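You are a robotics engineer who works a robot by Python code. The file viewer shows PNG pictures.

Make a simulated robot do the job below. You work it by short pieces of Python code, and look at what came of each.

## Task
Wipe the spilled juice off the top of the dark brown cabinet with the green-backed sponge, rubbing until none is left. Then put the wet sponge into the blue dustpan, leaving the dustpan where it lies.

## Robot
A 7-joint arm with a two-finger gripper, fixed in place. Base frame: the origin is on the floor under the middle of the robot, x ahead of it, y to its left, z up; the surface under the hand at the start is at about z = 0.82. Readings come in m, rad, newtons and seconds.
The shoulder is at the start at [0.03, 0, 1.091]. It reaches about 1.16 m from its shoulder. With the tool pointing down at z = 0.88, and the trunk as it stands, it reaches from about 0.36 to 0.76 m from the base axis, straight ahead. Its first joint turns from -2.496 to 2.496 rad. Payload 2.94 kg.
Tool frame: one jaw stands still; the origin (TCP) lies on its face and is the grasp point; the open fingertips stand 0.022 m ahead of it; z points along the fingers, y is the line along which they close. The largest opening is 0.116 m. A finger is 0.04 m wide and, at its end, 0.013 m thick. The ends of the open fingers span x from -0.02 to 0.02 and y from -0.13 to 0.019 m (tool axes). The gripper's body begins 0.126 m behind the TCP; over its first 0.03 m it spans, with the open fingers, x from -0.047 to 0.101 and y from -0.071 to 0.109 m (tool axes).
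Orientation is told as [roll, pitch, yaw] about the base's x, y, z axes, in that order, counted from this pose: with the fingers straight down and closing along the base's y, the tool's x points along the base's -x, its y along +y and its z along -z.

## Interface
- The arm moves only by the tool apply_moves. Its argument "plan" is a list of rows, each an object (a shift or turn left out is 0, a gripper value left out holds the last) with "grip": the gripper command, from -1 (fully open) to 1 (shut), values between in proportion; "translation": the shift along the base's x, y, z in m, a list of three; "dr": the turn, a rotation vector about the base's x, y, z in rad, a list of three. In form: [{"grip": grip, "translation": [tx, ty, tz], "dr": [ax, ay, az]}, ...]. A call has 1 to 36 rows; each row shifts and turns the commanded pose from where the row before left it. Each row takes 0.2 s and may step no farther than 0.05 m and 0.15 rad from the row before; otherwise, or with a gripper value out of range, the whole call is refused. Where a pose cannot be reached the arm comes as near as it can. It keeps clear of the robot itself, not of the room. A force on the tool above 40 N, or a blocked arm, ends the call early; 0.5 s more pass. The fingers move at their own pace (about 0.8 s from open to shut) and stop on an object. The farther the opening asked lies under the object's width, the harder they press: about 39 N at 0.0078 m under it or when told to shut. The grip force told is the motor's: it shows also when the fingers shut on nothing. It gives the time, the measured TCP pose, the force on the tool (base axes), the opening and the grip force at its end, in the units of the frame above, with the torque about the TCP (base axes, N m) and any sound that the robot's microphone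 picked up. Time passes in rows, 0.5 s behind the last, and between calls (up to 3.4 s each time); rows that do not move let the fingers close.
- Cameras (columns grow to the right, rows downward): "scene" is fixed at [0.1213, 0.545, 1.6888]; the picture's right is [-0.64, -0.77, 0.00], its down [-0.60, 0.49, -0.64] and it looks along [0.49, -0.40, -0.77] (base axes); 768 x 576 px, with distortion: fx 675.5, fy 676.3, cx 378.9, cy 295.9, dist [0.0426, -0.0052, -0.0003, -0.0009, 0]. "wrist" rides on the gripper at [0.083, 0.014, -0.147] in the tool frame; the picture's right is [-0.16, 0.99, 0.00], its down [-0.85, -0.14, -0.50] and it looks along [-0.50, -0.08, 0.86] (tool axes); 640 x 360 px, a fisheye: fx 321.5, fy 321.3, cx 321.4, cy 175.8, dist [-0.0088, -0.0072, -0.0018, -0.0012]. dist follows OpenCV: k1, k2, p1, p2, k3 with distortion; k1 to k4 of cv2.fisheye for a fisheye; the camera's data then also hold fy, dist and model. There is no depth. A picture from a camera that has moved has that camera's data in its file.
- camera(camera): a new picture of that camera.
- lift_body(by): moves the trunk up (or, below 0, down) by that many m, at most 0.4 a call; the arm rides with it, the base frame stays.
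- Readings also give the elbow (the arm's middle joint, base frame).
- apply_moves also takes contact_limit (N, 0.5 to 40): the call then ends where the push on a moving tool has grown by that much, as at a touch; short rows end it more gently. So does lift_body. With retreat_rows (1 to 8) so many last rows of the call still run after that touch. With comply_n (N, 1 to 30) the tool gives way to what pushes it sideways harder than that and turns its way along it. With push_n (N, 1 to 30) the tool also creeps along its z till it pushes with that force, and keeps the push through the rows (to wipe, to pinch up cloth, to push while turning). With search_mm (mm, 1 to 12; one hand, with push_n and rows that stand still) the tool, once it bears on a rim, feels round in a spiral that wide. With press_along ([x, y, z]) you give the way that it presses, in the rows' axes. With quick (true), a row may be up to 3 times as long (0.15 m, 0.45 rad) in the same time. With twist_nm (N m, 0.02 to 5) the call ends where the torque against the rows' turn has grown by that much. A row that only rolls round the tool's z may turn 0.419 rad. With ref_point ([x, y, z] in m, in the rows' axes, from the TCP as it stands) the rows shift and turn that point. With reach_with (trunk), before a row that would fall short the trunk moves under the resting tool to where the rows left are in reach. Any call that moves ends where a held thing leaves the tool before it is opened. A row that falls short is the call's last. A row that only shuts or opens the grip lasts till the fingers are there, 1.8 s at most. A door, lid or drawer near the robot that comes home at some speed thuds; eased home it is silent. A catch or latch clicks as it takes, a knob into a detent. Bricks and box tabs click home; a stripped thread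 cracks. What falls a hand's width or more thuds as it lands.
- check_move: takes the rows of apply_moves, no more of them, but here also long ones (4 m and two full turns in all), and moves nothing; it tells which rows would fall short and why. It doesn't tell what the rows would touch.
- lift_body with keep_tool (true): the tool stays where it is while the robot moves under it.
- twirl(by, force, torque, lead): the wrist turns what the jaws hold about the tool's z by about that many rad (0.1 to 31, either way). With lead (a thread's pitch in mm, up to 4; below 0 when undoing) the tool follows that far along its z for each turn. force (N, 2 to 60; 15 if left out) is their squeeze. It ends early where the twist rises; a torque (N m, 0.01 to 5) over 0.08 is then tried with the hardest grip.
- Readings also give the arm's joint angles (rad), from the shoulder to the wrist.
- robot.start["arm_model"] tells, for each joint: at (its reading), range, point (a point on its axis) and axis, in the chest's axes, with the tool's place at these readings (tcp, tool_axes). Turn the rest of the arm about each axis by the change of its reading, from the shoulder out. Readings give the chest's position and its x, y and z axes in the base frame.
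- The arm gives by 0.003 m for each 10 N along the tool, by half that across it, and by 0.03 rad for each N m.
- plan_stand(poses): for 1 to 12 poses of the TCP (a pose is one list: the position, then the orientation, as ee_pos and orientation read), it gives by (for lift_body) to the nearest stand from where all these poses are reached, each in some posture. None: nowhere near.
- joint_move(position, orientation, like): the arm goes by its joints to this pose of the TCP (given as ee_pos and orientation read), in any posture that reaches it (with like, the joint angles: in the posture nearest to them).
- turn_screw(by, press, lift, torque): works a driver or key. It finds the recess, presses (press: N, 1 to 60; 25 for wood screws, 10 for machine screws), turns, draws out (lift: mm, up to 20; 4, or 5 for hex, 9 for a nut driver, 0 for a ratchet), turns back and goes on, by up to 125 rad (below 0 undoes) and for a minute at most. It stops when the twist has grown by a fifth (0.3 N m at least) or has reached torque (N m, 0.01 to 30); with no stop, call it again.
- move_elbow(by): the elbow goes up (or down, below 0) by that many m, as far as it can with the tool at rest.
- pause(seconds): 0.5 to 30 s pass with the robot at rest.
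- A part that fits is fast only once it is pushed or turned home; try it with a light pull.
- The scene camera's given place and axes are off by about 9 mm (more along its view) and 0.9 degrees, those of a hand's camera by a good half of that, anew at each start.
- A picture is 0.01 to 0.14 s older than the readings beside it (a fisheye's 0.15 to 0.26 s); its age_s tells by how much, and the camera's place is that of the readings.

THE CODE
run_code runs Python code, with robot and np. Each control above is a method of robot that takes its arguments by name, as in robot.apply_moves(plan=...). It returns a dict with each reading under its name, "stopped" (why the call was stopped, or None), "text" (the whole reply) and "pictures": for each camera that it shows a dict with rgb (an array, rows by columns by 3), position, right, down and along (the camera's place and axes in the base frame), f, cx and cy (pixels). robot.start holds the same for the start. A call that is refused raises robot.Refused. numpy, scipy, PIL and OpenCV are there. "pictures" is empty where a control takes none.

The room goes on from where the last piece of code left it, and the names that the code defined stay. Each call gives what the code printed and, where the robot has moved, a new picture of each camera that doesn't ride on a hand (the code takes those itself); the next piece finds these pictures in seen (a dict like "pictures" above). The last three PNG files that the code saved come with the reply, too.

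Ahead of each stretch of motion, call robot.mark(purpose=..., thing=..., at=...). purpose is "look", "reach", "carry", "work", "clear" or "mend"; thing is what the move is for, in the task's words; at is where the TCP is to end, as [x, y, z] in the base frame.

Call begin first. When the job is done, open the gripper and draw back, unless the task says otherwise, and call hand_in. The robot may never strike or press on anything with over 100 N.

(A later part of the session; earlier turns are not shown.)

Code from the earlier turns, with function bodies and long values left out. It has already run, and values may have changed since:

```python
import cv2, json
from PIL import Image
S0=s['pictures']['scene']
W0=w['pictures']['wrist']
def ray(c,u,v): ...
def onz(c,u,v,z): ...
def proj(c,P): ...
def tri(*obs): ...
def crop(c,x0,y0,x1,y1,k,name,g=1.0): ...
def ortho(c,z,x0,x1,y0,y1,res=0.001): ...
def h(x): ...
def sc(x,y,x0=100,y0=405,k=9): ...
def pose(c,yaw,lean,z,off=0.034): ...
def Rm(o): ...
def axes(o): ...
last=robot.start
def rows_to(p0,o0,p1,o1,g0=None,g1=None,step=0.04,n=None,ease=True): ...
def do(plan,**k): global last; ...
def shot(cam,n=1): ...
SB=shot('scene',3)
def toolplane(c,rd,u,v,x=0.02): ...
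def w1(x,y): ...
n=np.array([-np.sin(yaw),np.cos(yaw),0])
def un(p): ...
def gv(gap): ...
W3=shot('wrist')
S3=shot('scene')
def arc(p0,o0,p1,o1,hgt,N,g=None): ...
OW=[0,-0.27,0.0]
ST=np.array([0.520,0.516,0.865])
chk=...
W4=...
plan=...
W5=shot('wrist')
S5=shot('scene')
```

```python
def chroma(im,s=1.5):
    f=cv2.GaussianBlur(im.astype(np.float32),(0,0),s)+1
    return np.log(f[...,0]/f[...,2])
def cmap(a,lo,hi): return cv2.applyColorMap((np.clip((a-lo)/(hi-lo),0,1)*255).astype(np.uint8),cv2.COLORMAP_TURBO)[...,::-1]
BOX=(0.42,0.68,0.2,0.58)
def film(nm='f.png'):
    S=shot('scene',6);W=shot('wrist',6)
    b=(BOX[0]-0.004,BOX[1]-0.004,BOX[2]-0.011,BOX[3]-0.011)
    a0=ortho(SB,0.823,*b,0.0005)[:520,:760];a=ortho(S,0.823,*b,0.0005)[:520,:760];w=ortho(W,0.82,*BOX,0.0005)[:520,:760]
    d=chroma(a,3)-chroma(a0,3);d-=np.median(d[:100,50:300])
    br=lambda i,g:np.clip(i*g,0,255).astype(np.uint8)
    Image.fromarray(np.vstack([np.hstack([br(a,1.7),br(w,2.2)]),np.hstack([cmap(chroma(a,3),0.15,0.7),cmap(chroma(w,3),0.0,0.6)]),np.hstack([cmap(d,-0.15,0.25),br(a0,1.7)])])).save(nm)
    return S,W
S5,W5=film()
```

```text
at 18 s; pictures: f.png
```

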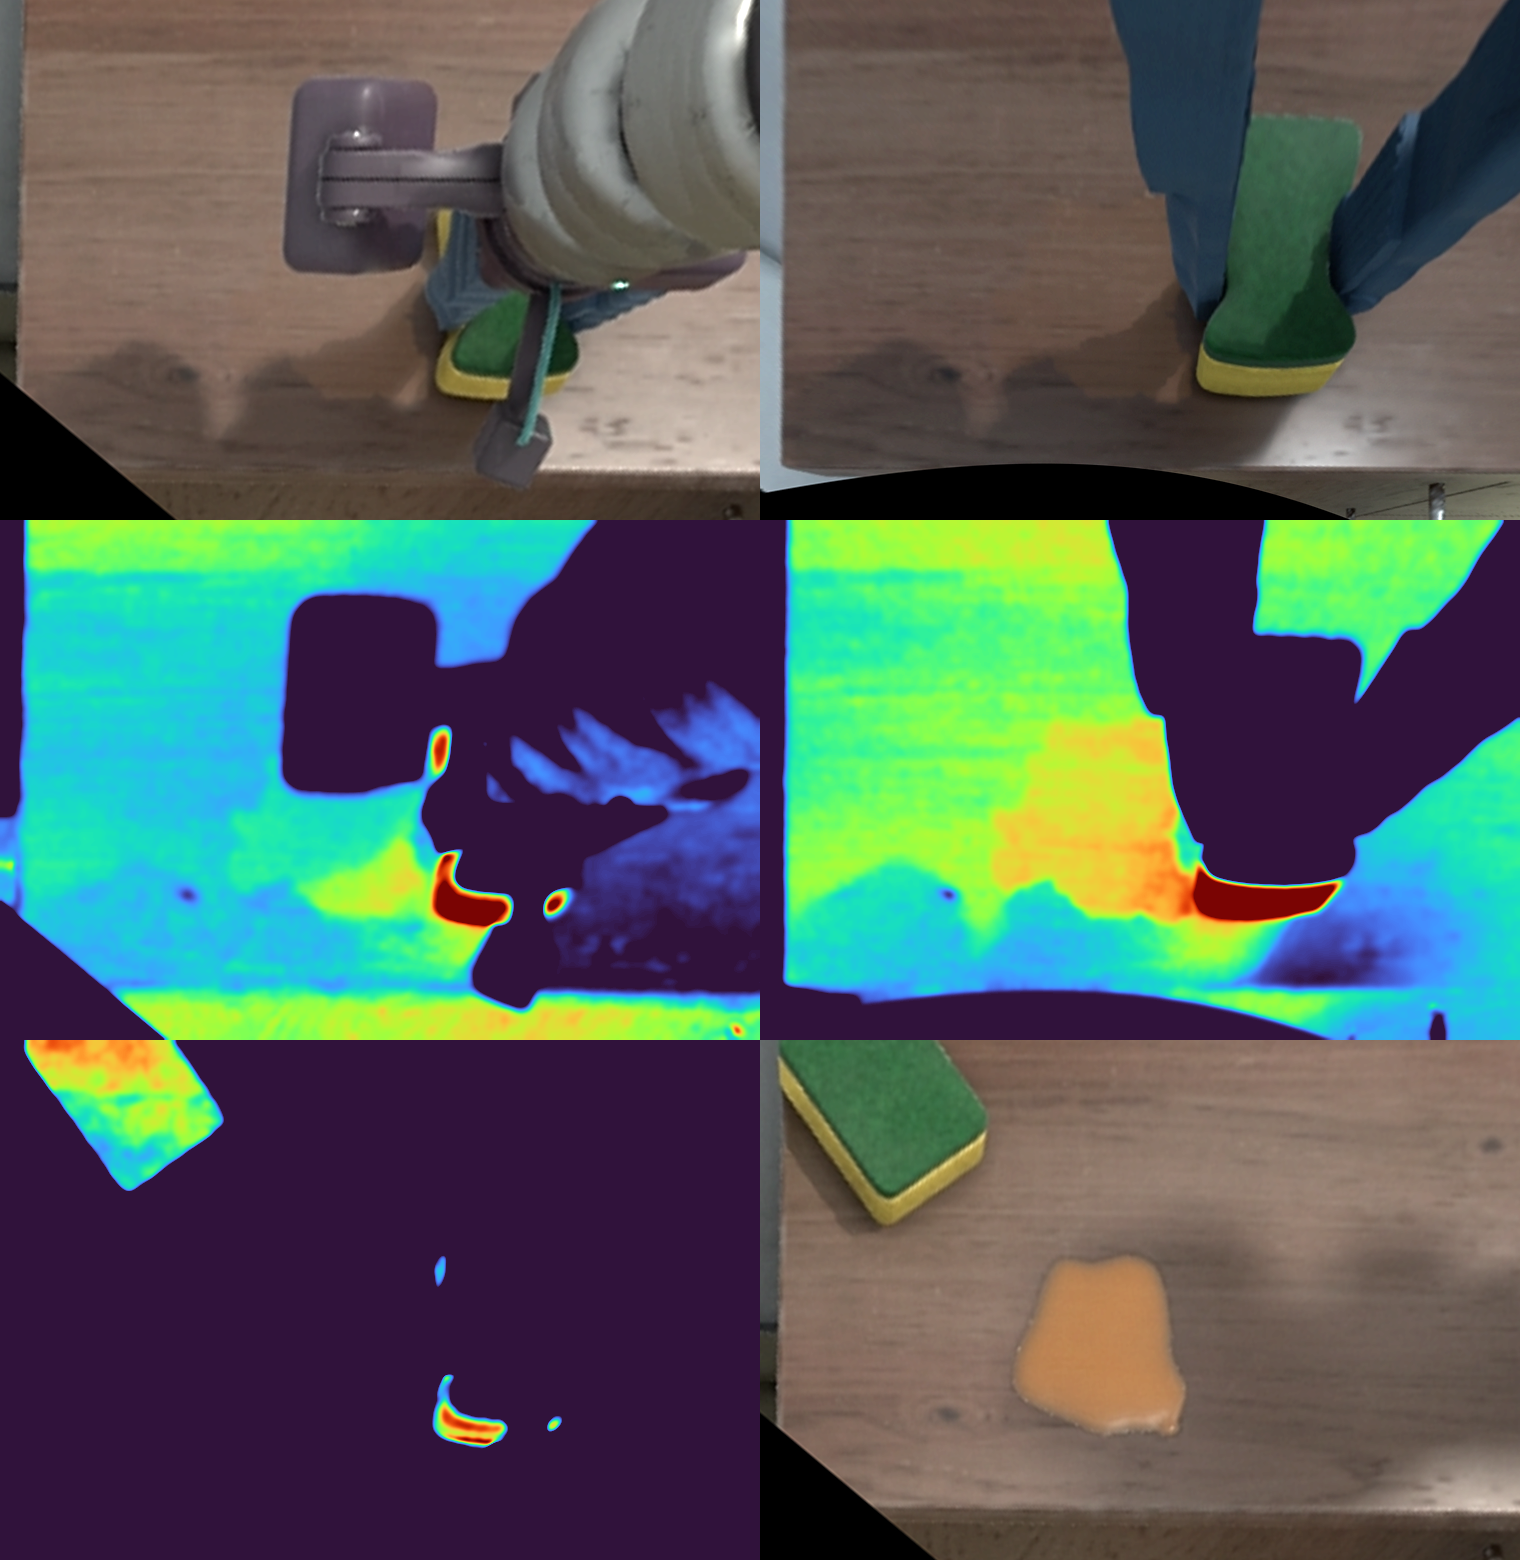

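```python
def stroke(p0,x1,y1,N):
    t=np.linspace(0,1,N+1);sy=(1-np.cos(np.pi*t))/2
    tx=np.clip(t/0.3,0,1);sx=(1-np.cos(np.pi*tx))/2
    X=p0[0]+(x1-p0[0])*sx;Y=p0[1]+(y1-p0[1])*sy
    return [{'translation':[float(X[i+1]-X[i]),float(Y[i+1]-Y[i]),0]} for i in range(N)]
p=last['ee_pos']
plan=stroke(p,0.537,0.515,13)+stroke((0.537,0.515),0.508,0.305,16)
robot.mark(purpose='work',thing='spilled juice',at=[0.508,0.305,0.857])
do(plan,push_n=4.5,press_along=[0,0,-1])
def film(nm='f.png'):
    S=shot('scene',6);W=shot('wrist',6)
    b=(BOX[0]-0.004,BOX[1]-0.004,BOX[2]-0.011,BOX[3]-0.011)
    a=ortho(S,0.823,*b,0.0005)[:520,:760];w=ortho(W,0.82,*BOX,0.0005)[:520,:760]
    br=lambda i,g:np.clip(i*g,0,255).astype(np.uint8)
    Image.fromarray(np.vstack([np.hstack([br(a,1.7),br(w,2.2)]),np.hstack([cmap(chroma(a,3),0.18,0.5),cmap(chroma(w,3),0.12,0.48)])])).save(nm)
    crop(W,0,0,640,360,2,'w.png',1.7)
    return S,W
S6,W6=film()
```

```text
time: 24.3
ee_pos: [0.5071, 0.3076, 0.857]
orientation: [0.004, -0.271, 0.0]
force: [0.3, 2.7, 4.4]
moment: [0.0, 0.0, 0.03]
finger_gap: 0.0448
finger_force: 4.5
joint angles: [-0.588, 0.319, -0.101, 0.443, -0.323, 0.072, 1.075]
elbow: [0.3447, 0.2632, 1.3595]
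joints allow a turn about the tool's z of: [2.618, -4.538]
trunk travel left (down, up): [-0.269, 0.221]
chest position: [0.0015, 0.001, 1.1749]
chest axes: [[1.0, 0.0, -0.0015], [0.0, 1.0, -0.0015], [0.0015, 0.0015, 1.0]]
at 24 s; pictures: scene, f.png, w.png
```

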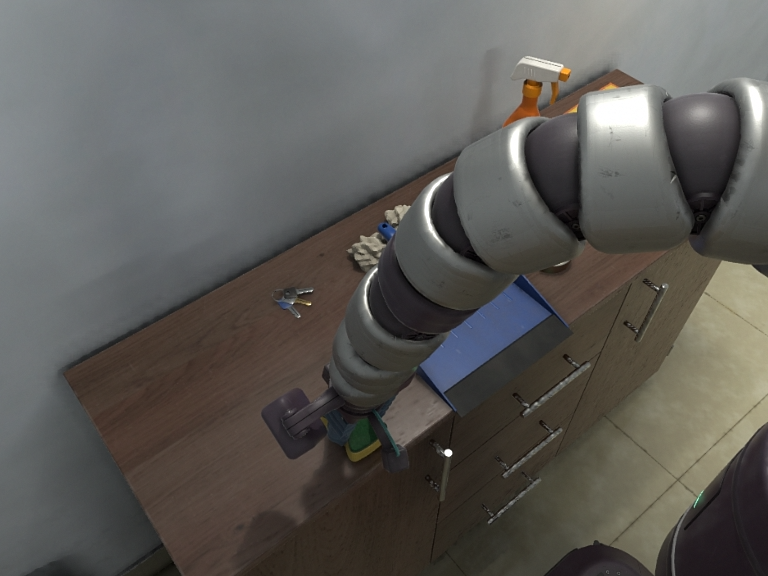

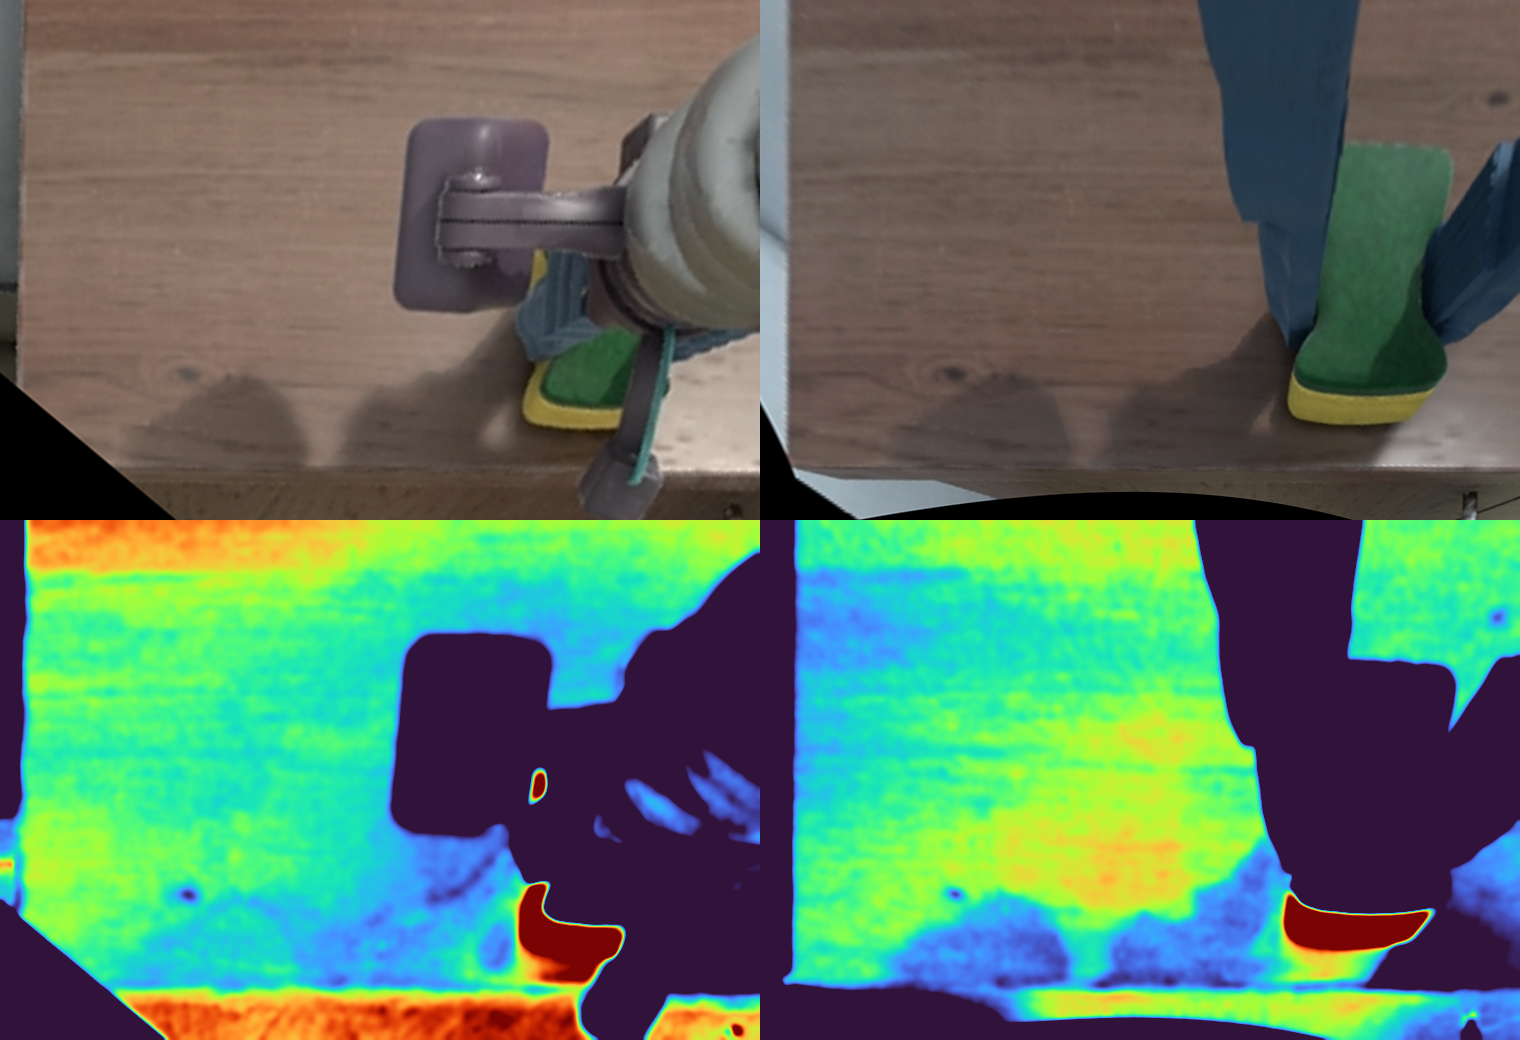

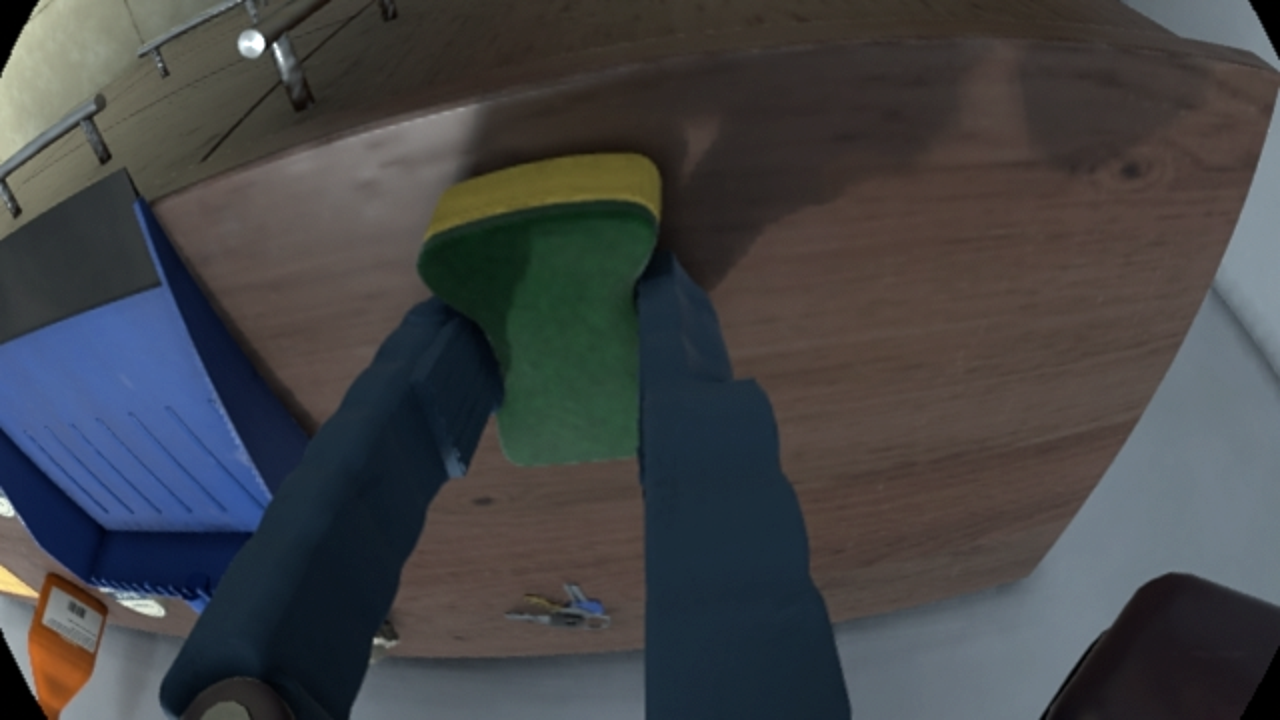

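```python
robot.mark(purpose='work',thing='spilled juice',at=[0.515,0.30,0.857])
p=last['ee_pos']
do(stroke(p,0.543,0.515,16)+stroke((0.543,0.515),0.508,0.325,15),push_n=4.5,press_along=[0,0,-1])
if last['stopped'] is None:
    p=last['ee_pos']
    do(stroke(p,0.537,0.515,15)+stroke((0.537,0.515),0.512,0.302,16),push_n=4.5,press_along=[0,0,-1])
S7,W7=film()
```

```text
time: 30.9
ee_pos: [0.5093, 0.3236, 0.8573]
orientation: [0.006, -0.271, 0.002]
force: [0.0, 2.9, 4.2]
moment: [-0.02, 0.02, 0.04]
finger_gap: 0.0448
finger_force: 5.0
joint angles: [-0.607, 0.326, -0.103, 0.429, -0.298, 0.084, 1.073]
elbow: [0.3442, 0.2747, 1.3553]
joints allow a turn about the tool's z of: [2.443, -4.363]
trunk travel left (down, up): [-0.269, 0.221]
chest position: [0.0015, 0.001, 1.1749]
chest axes: [[1.0, 0.0, -0.0015], [0.0, 1.0, -0.0015], [0.0015, 0.0015, 1.0]]
time: 37.4
ee_pos: [0.5112, 0.3028, 0.8556]
orientation: [0.004, -0.271, 0.002]
force: [-0.4, 1.9, 5.2]
moment: [-0.02, -0.02, 0.03]
finger_gap: 0.0448
finger_force: 4.5
joint angles: [-0.574, 0.319, -0.106, 0.442, -0.295, 0.07, 1.044]
elbow: [0.348, 0.2644, 1.3581]
joints allow a turn about the tool's z of: [2.618, -4.538]
trunk travel left (down, up): [-0.269, 0.221]
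chest position: [0.0015, 0.0009, 1.1749]
chest axes: [[1.0, 0.0, -0.0015], [0.0, 1.0, -0.0015], [0.0015, 0.0015, 1.0]]
at 37 s; pictures: scene, f.png, w.png
```

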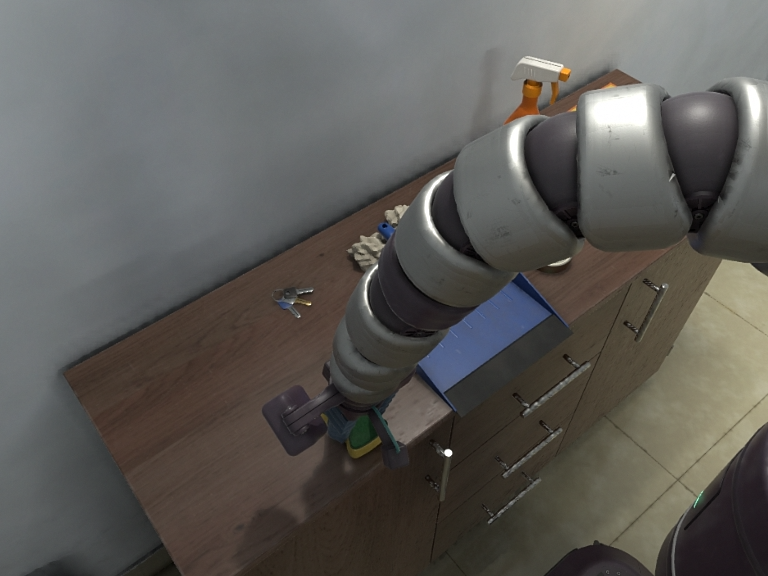

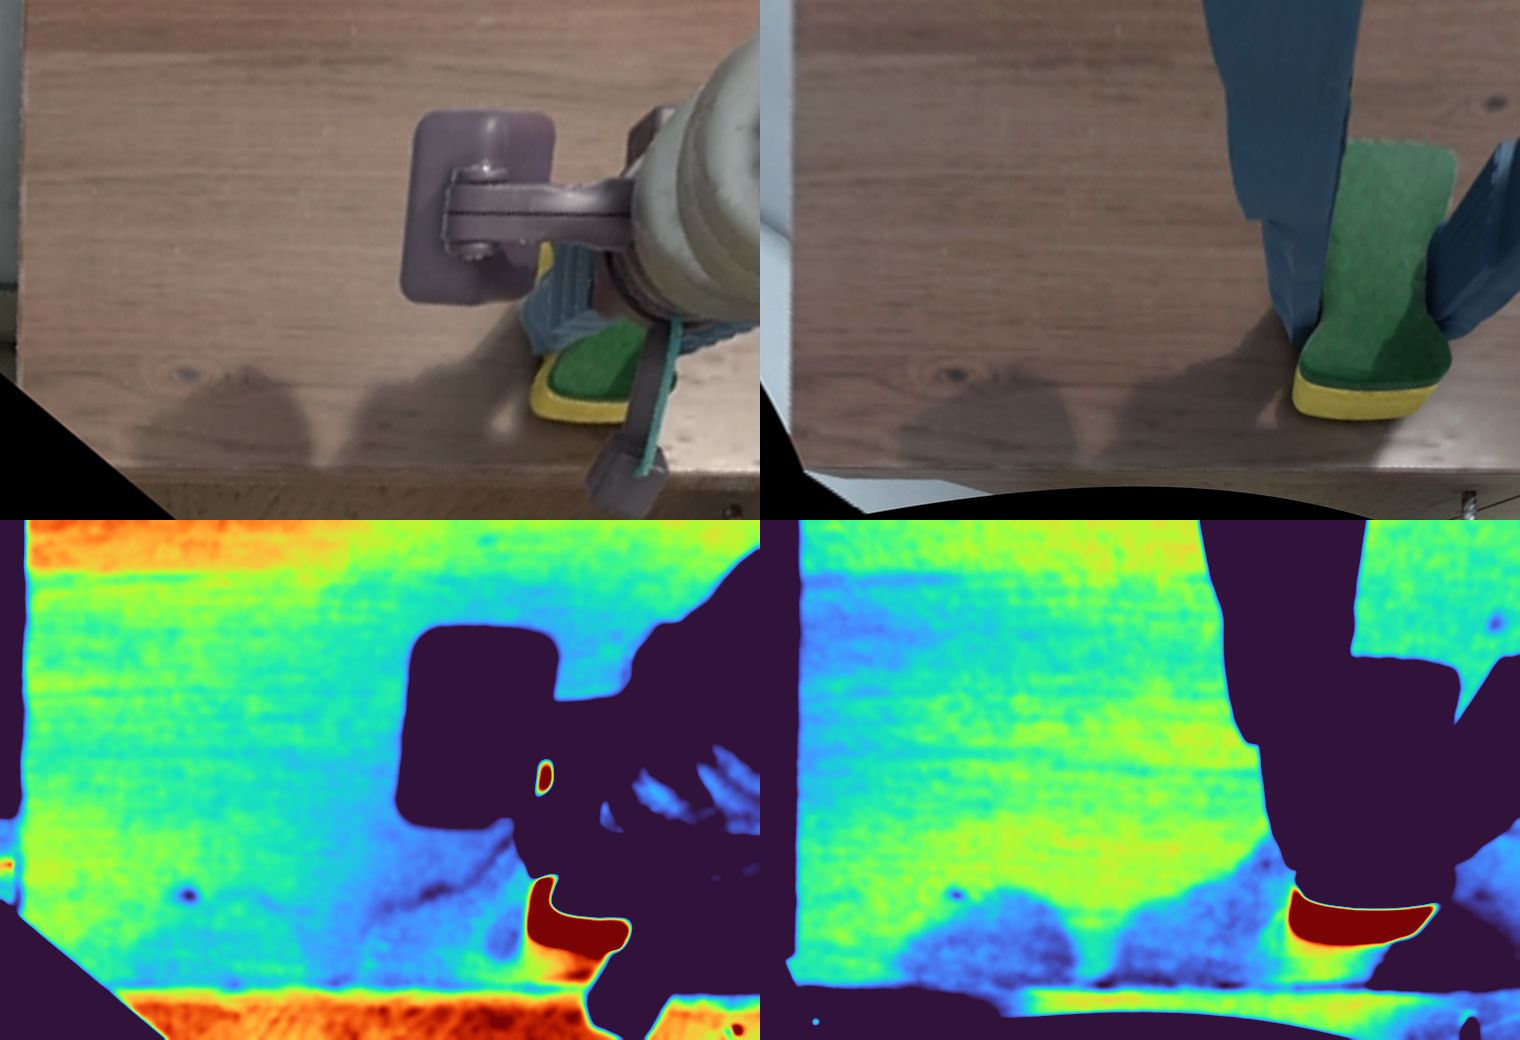

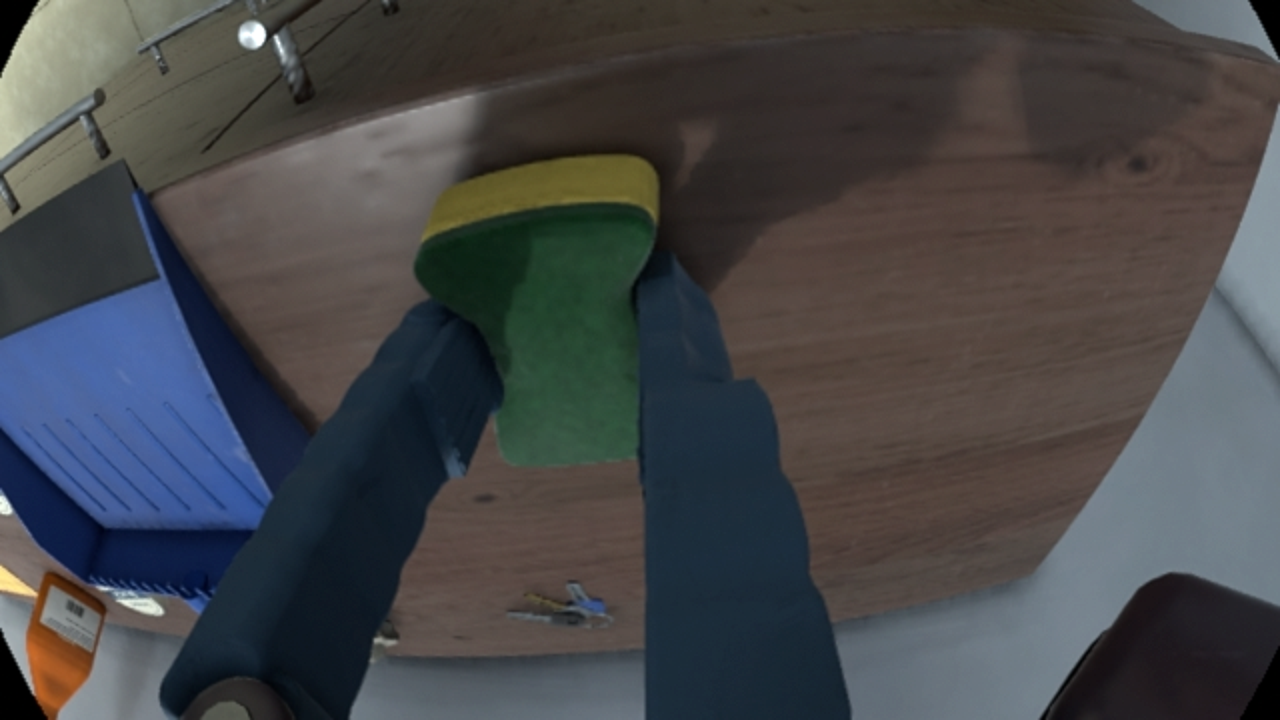

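```python
b=(BOX[0]-0.004,BOX[1]-0.004,BOX[2]-0.011,BOX[3]-0.011)
S7=shot('scene',12);W7=shot('wrist',12)
def gb(im,s=4):
    f=cv2.GaussianBlur(im.astype(np.float32),(0,0),s)+1
    return np.log(f[...,1]/f[...,2])-0.45*np.log(f[...,0]/f[...,1])
so=[ortho(S,0.823,*b,0.0005)[:520,:760] for S in (SB,S5,S6,S7)]
wo=[ortho(W,0.82,*BOX,0.0005)[:520,:760] for W in (W5,W6,W7)]
def dd(a,c):
    d=chroma(a,5)-chroma(c,5);return d-np.median(d[220:330,50:200])
Image.fromarray(np.vstack([np.hstack([cmap(dd(so[1],so[3]),-0.04,0.12),cmap(dd(so[2],so[3]),-0.04,0.12)]),np.hstack([cmap(dd(so[3],so[0]),-0.04,0.12),cmap(dd(wo[1],wo[2]),-0.04,0.12)]),np.hstack([cmap(gb(so[3]),-0.04,0.08),cmap(gb(wo[2]),-0.08,0.04)])])).save('f.png')
for nm,ims in (('s',so[1:]),('w',wo)):
    for im in ims: print(nm,[round(float(chroma(im)[280:345,c:c+30].mean()),3) for c in range(110,420,30)])
for nm,q in [('back floor L',(765,632)),('back floor R',(960,510)),('lip L',(886,787)),('lip R',(1108,630)),('front L',(924,834)),('front R',(1146,664))]:
    print(nm,(onz(S0,h(q[0]),h(q[1]),0.826)+[0.006,0.013,0]).round(3))
for nm,q in [('back floor L',(719,160)),('back floor R',(440,208)),('lip R',(394,22))]:
    print(nm,(onz(W0,h(q[0]),h(q[1]),0.823)).round(3))
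```

```text
s [0.315, 0.31, 0.31, 0.3, 0.332, 0.339, 0.331, 0.33, 0.339, 0.38, 0.166]
s [0.316, 0.312, 0.309, 0.299, 0.308, 0.304, 0.295, 0.287, 0.279, 0.21, 0.126]
s [0.317, 0.313, 0.309, 0.299, 0.296, 0.288, 0.278, 0.265, 0.258, 0.225, 0.159]
w [0.28, 0.286, 0.29, 0.29, 0.348, 0.369, 0.367, 0.373, 0.377, 0.399, 0.069]
w [0.27, 0.278, 0.287, 0.289, 0.309, 0.316, 0.318, 0.327, 0.33, 0.326, 0.31]
w [0.266, 0.275, 0.282, 0.285, 0.294, 0.295, 0.296, 0.298, 0.302, 0.297, 0.299]
back floor L [0.641 0.128 0.826]
back floor R [ 0.636 -0.089  0.826]
lip L [0.473 0.151 0.826]
lip R [ 0.466 -0.087  0.826]
front L [0.426 0.157 0.826]
front R [ 0.425 -0.084  0.826]
back floor L [0.643 0.148 0.823]
back floor R [ 0.641 -0.089  0.823]
lip R [ 0.476 -0.088  0.823]
at 37 s; pictures: f.png
```

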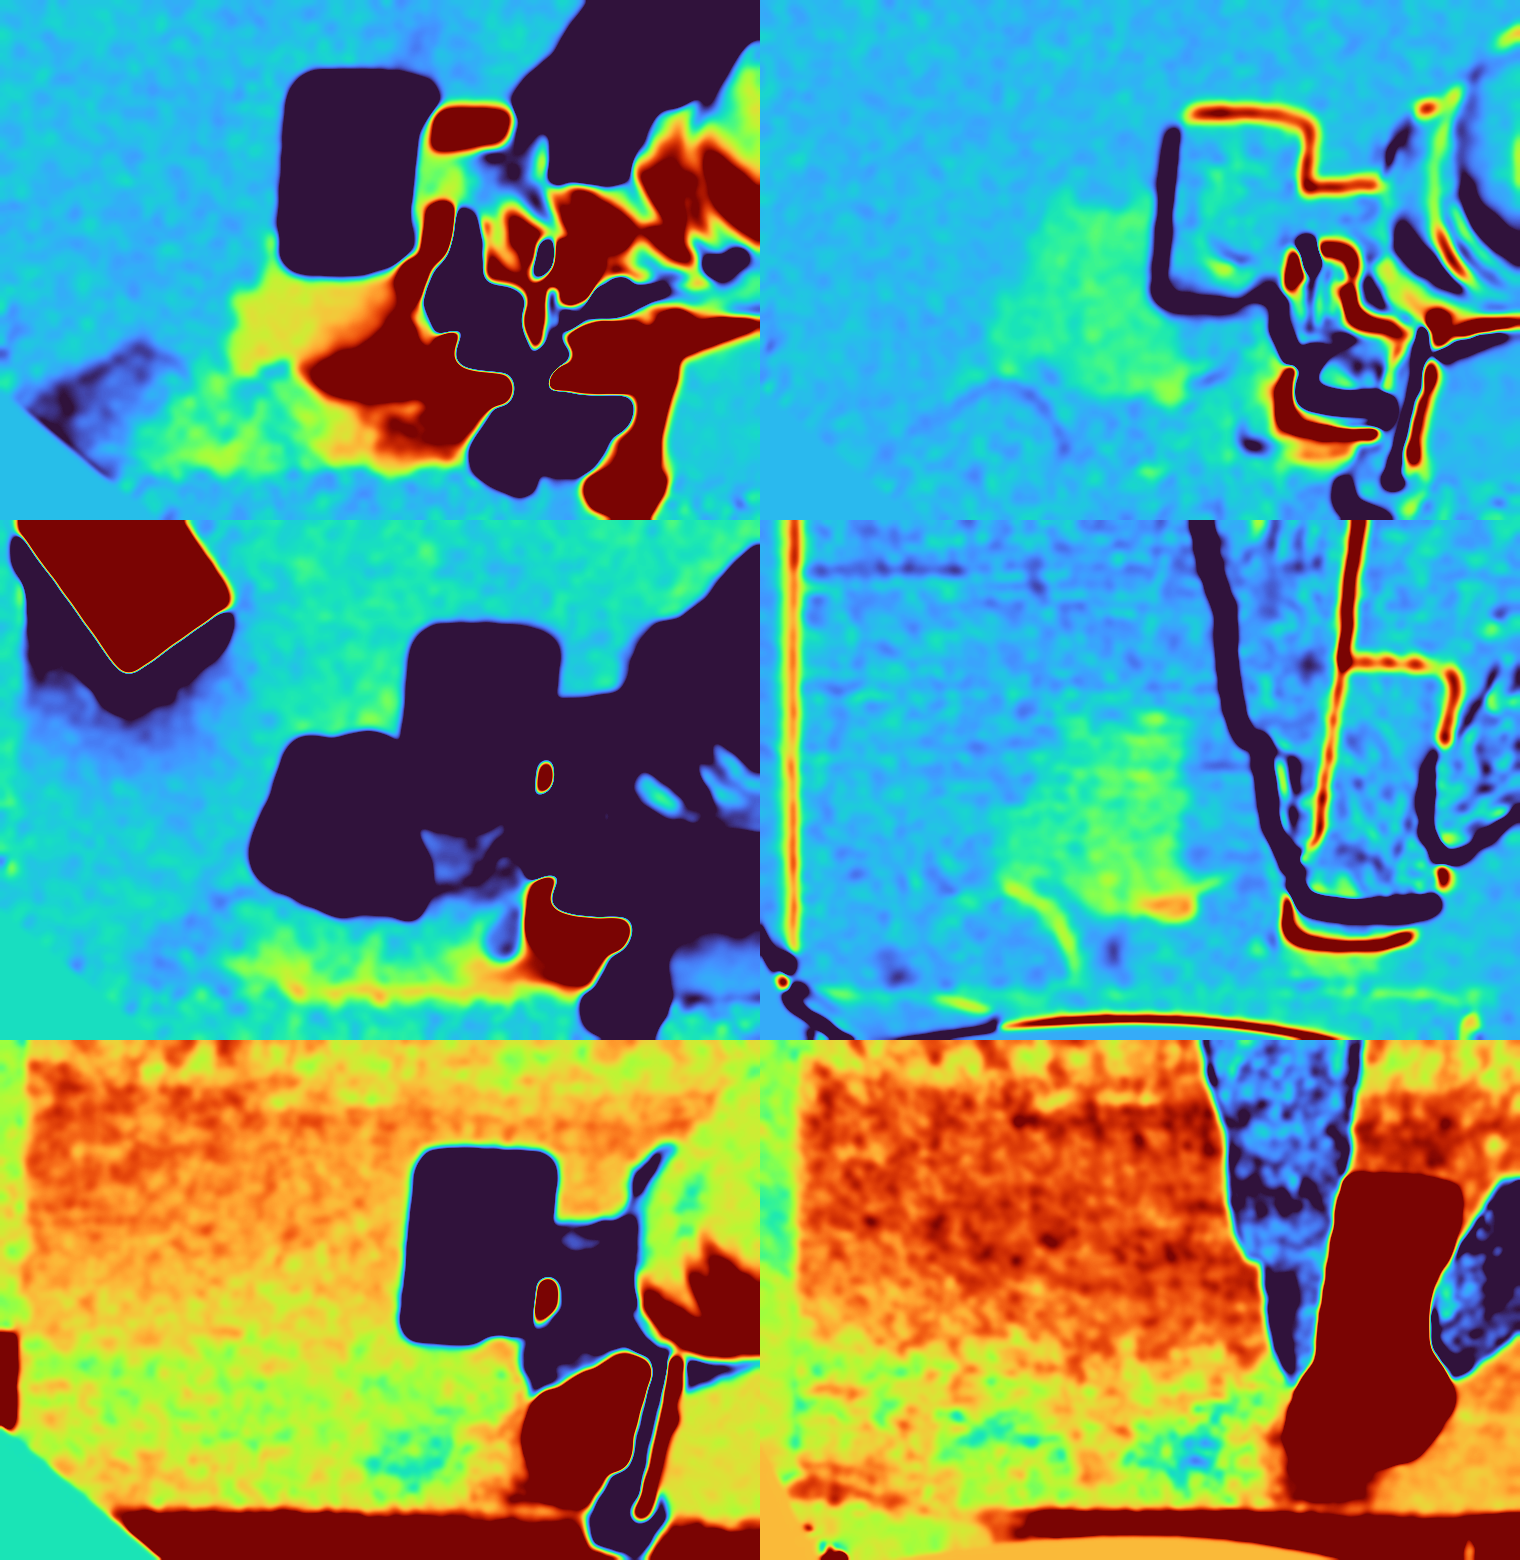

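```python
robot.mark(purpose='work',thing='spilled juice',at=[0.514,0.305,0.857])
p=last['ee_pos']
do(stroke(p,0.506,0.51,15)+stroke((0.506,0.51),0.538,0.355,13),push_n=4.5,press_along=[0,0,-1])
if last['stopped'] is None:
    p=last['ee_pos']
    do(stroke(p,0.532,0.512,13)+stroke((0.532,0.512),0.513,0.303,16),push_n=4.5,press_along=[0,0,-1])
S8=shot('scene',12);W8=shot('wrist',12)
s8=ortho(S8,0.823,*b,0.0005)[:520,:760];w8=ortho(W8,0.82,*BOX,0.0005)[:520,:760]
br=lambda i,g:np.clip(i*g,0,255).astype(np.uint8)
Image.fromarray(np.vstack([np.hstack([br(s8,1.7),br(w8,2.2)]),np.hstack([cmap(dd(so[3],s8),-0.02,0.06),cmap(dd(wo[2],w8),-0.02,0.06)])])).save('f.png')
for im in (so[3],s8,wo[2],w8): print([round(float(chroma(im)[280:345,c:c+30].mean()),3) for c in range(110,420,30)])
```

```text
time: 43.4
ee_pos: [0.5378, 0.3548, 0.8564]
orientation: [0.002, -0.271, 0.002]
force: [0.1, 2.9, 5.5]
moment: [-0.02, 0.0, 0.04]
finger_gap: 0.0448
finger_force: 5.2
joint angles: [-0.602, 0.354, -0.101, 0.372, -0.234, 0.133, 0.995]
elbow: [0.3608, 0.2869, 1.3435]
joints allow a turn about the tool's z of: [2.094, -4.189]
trunk travel left (down, up): [-0.269, 0.221]
chest position: [0.0016, 0.0011, 1.1749]
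chest axes: [[1.0, 0.0, -0.0015], [0.0, 1.0, -0.0016], [0.0015, 0.0016, 1.0]]
time: 49.5
ee_pos: [0.512, 0.3037, 0.8565]
orientation: [0.004, -0.271, 0.002]
force: [-0.2, 2.7, 3.2]
moment: [-0.01, -0.02, -0.03]
finger_gap: 0.0448
finger_force: 4.7
joint angles: [-0.56, 0.321, -0.12, 0.438, -0.229, 0.072, 0.99]
elbow: [0.3472, 0.2636, 1.3579]
joints allow a turn about the tool's z of: [2.618, -4.538]
trunk travel left (down, up): [-0.269, 0.221]
chest position: [0.0015, 0.0009, 1.1749]
chest axes: [[1.0, 0.0, -0.0015], [0.0, 1.0, -0.0014], [0.0015, 0.0014, 1.0]]
[0.317, 0.313, 0.309, 0.299, 0.296, 0.288, 0.278, 0.265, 0.258, 0.225, 0.159]
[0.318, 0.312, 0.309, 0.299, 0.293, 0.284, 0.274, 0.261, 0.255, 0.226, 0.176]
[0.266, 0.275, 0.282, 0.285, 0.294, 0.295, 0.296, 0.298, 0.302, 0.297, 0.299]
[0.268, 0.274, 0.28, 0.287, 0.294, 0.294, 0.291, 0.295, 0.298, 0.293, 0.296]
at 50 s; pictures: scene, f.png
```

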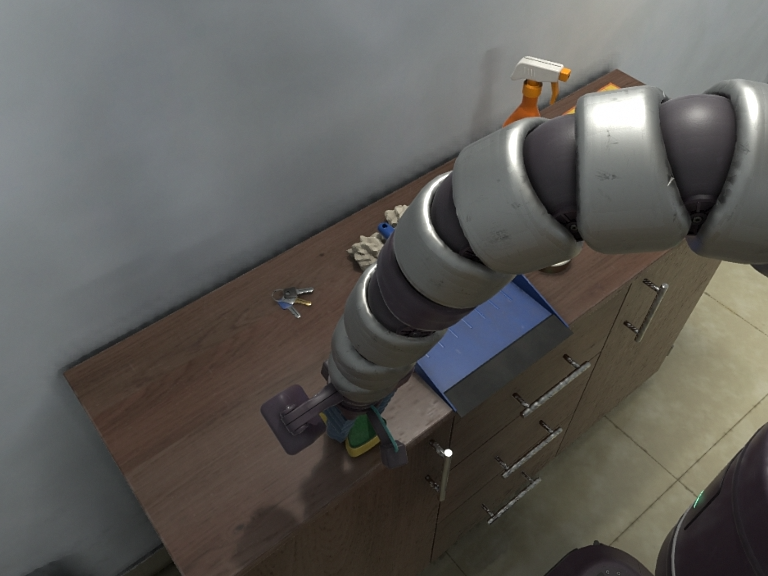

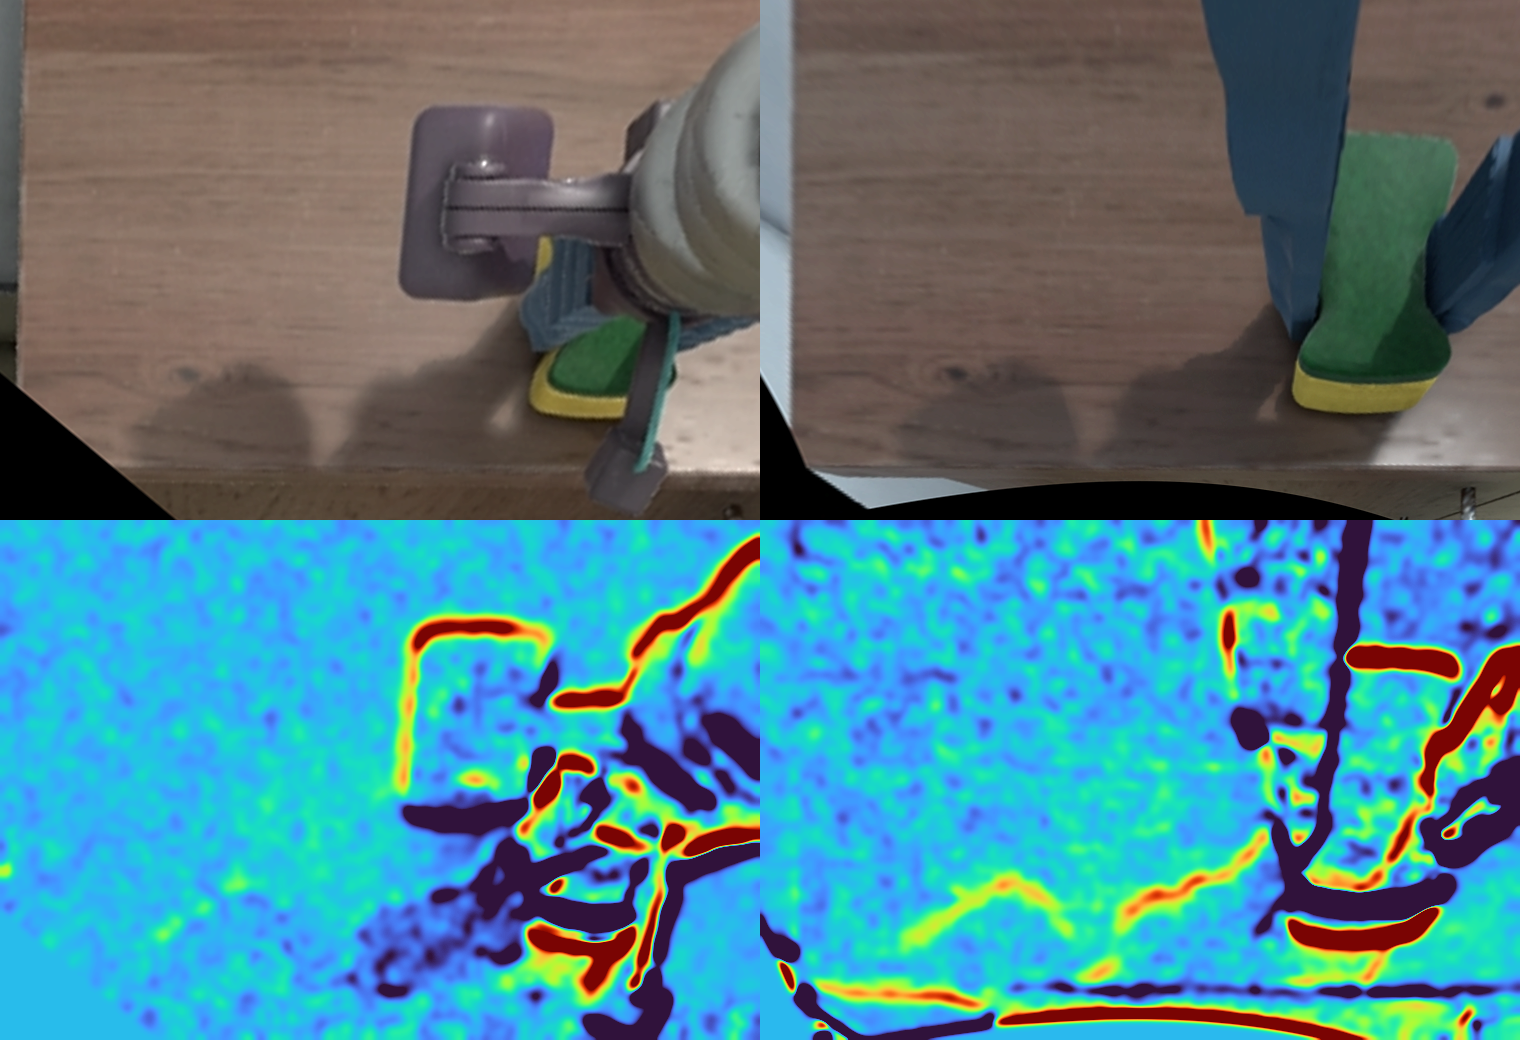

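```python
def bez(Ps,N,rv=np.zeros(3),g=None):
    Ps=np.array(Ps,float);t=np.linspace(0,1,400)[:,None]
    C=(1-t)**3*Ps[0]+3*(1-t)**2*t*Ps[1]+3*(1-t)*t*t*Ps[2]+t**3*Ps[3]
    L=np.r_[0,np.cumsum(np.linalg.norm(np.diff(C,axis=0),axis=1))]
    s=(1-np.cos(np.pi*np.linspace(0,1,N+1)))/2
    P=np.stack([np.interp(s*L[-1],L,C[:,k]) for k in range(3)],1)
    out=[{'translation':(P[i+1]-P[i]).tolist(),'dr':(np.array(rv)*(s[i+1]-s[i])).tolist()} for i in range(N)]
    if g:
        for i,r in enumerate(out): r['grip']=float(np.clip(g[0]+(g[1]-g[0])*s[i+1],-1,1))
    return out
p=np.array(last['ee_pos']);E=np.array([0.553,0.058,0.882])
plan=bez([p,[p[0],p[1]+0.005,1.005],[E[0],E[1],1.005],E],17)
chk=robot.check_move(plan=plan+[{'translation':[0,0,-0.025]}])['text'];print(chk)
if chk.startswith('every'):
    robot.mark(purpose='carry',thing='wet sponge into the blue dustpan',at=[0.553,0.058,0.863])
    do(plan)
    S9=shot('scene',12);W9=shot('wrist',3)
    s9=ortho(S9,0.823,*b,0.0005)[:520,:760]
    Image.fromarray(np.vstack([np.hstack([br(s9,1.7),br(so[0],1.7)]),np.hstack([cmap(chroma(s9,3),0.18,0.5),cmap(dd(s9,so[0]),-0.04,0.12)])])).save('f.png')
    crop(W9,0,0,640,360,2,'w.png',1.5)
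```

```text
every row is in reach
time: 53.2
ee_pos: [0.555, 0.0579, 0.8788]
orientation: [0.002, -0.267, 0.003]
force: [-0.4, 0.0, -0.8]
moment: [-0.04, 0.02, 0.02]
finger_gap: 0.0448
finger_force: 5.3
joint angles: [-0.117, 0.272, -0.023, 0.511, -0.504, 0.005, 0.653]
elbow: [0.4097, 0.0547, 1.3914]
joints allow a turn about the tool's z of: [4.189, -4.538]
trunk travel left (down, up): [-0.269, 0.221]
chest position: [0.0037, -0.0003, 1.1741]
chest axes: [[1.0, 0.0, -0.0019], [0.0, 1.0, -0.0003], [0.0019, 0.0003, 1.0]]
at 53 s; pictures: scene, f.png, w.png
```

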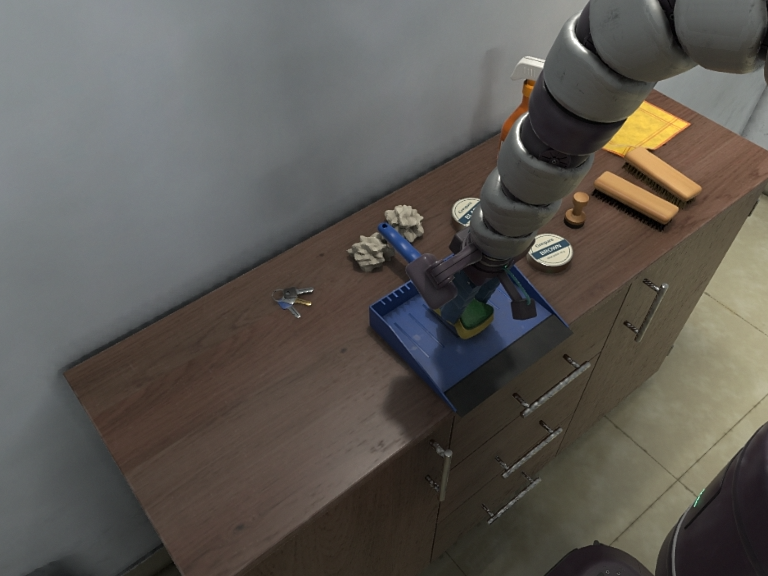

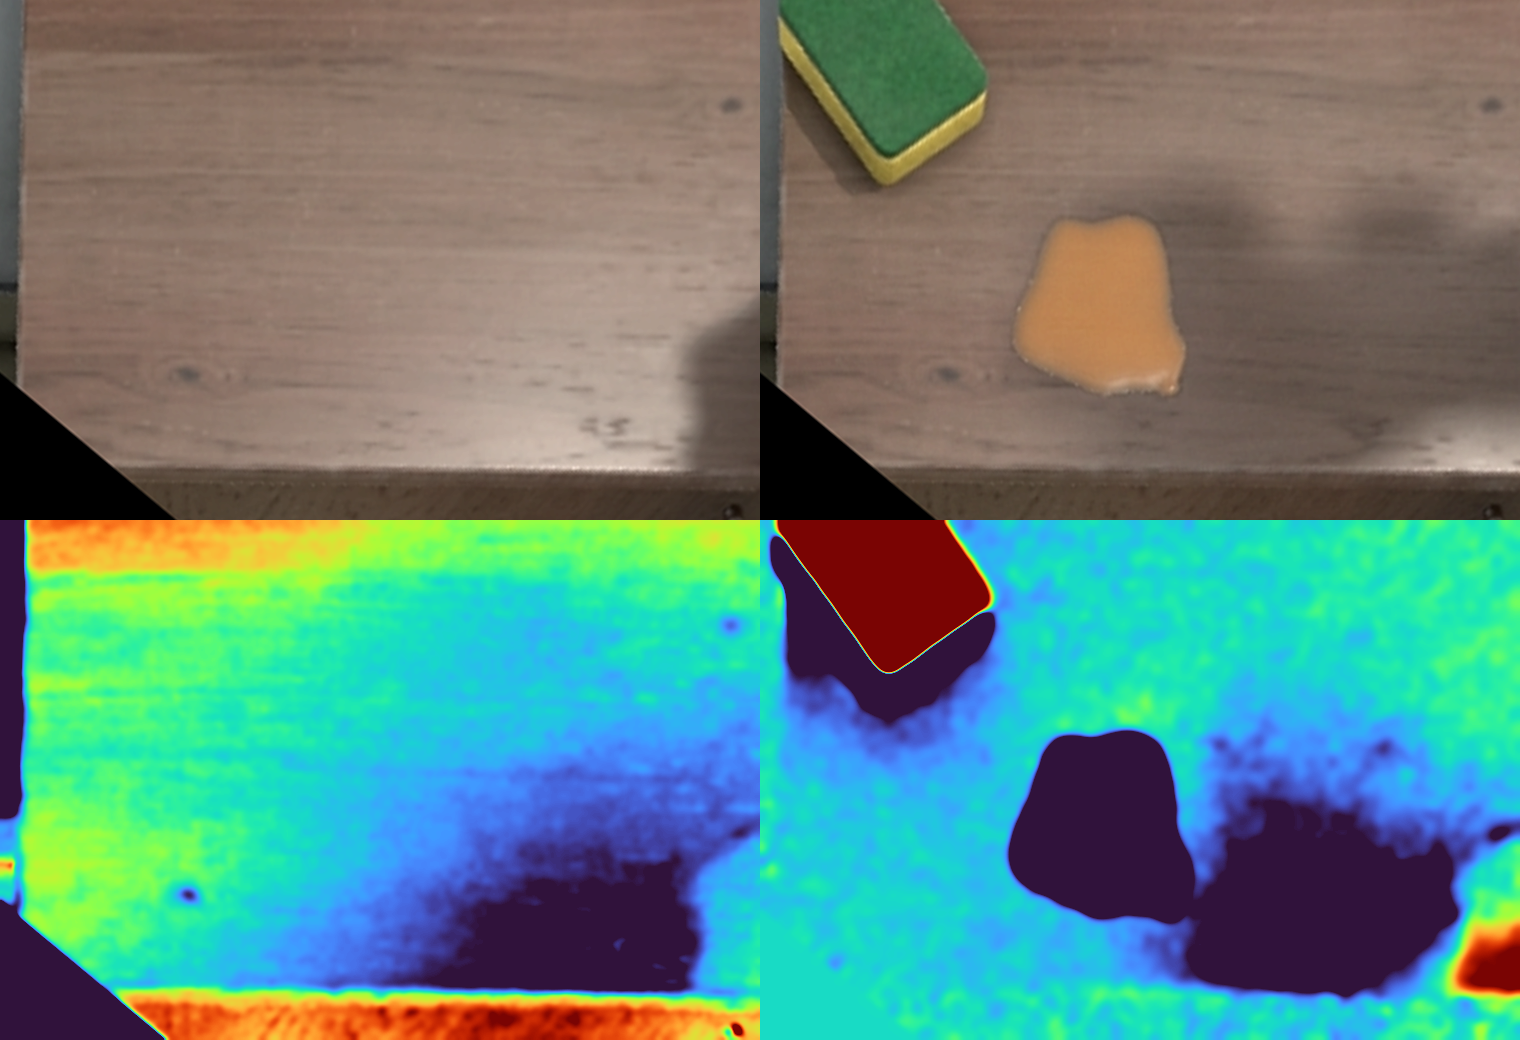

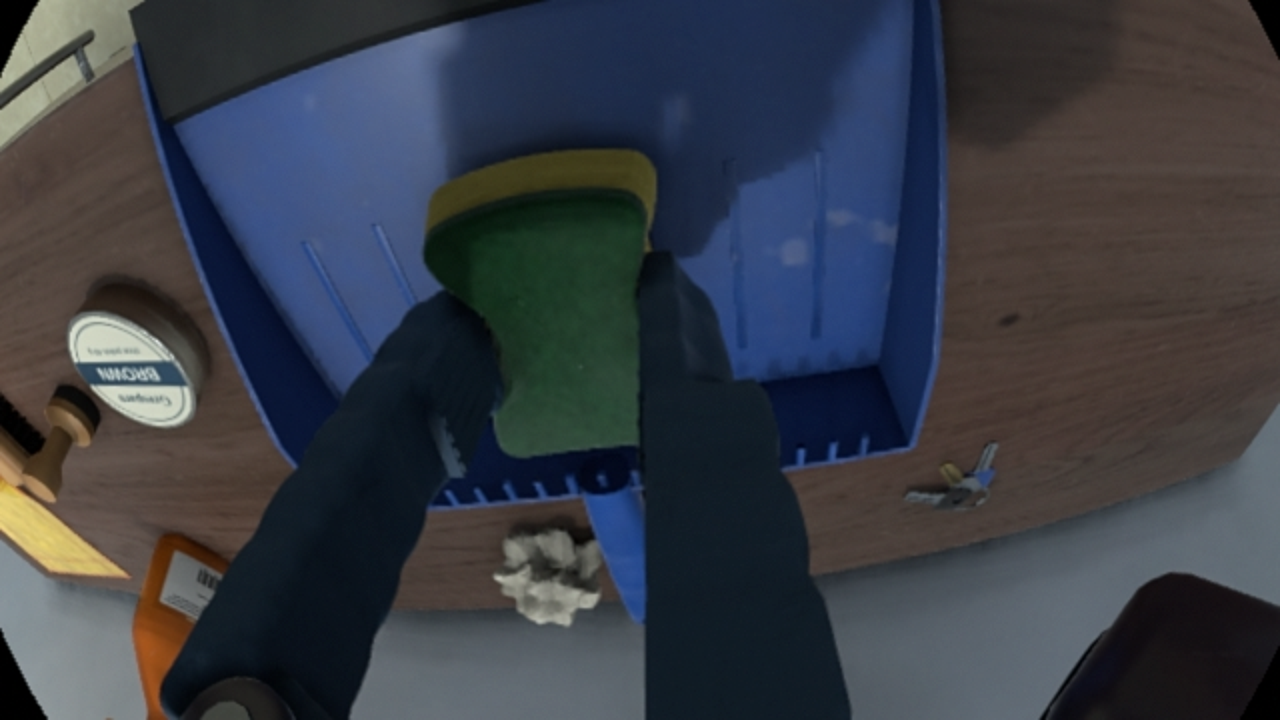

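```python
def hp(im):
    c=chroma(im,4);from scipy.ndimage import median_filter
    return c-median_filter(c,size=(1,161),mode='nearest')
Image.fromarray(np.vstack([np.hstack([cmap(hp(s9),-0.03,0.03),cmap(hp(w8),-0.03,0.03)]),np.hstack([cmap(hp(so[0]),-0.03,0.03),cmap(hp(wo[1]),-0.03,0.03)])])).save('f.png')
```

```text
at 53 s; pictures: f.png
```

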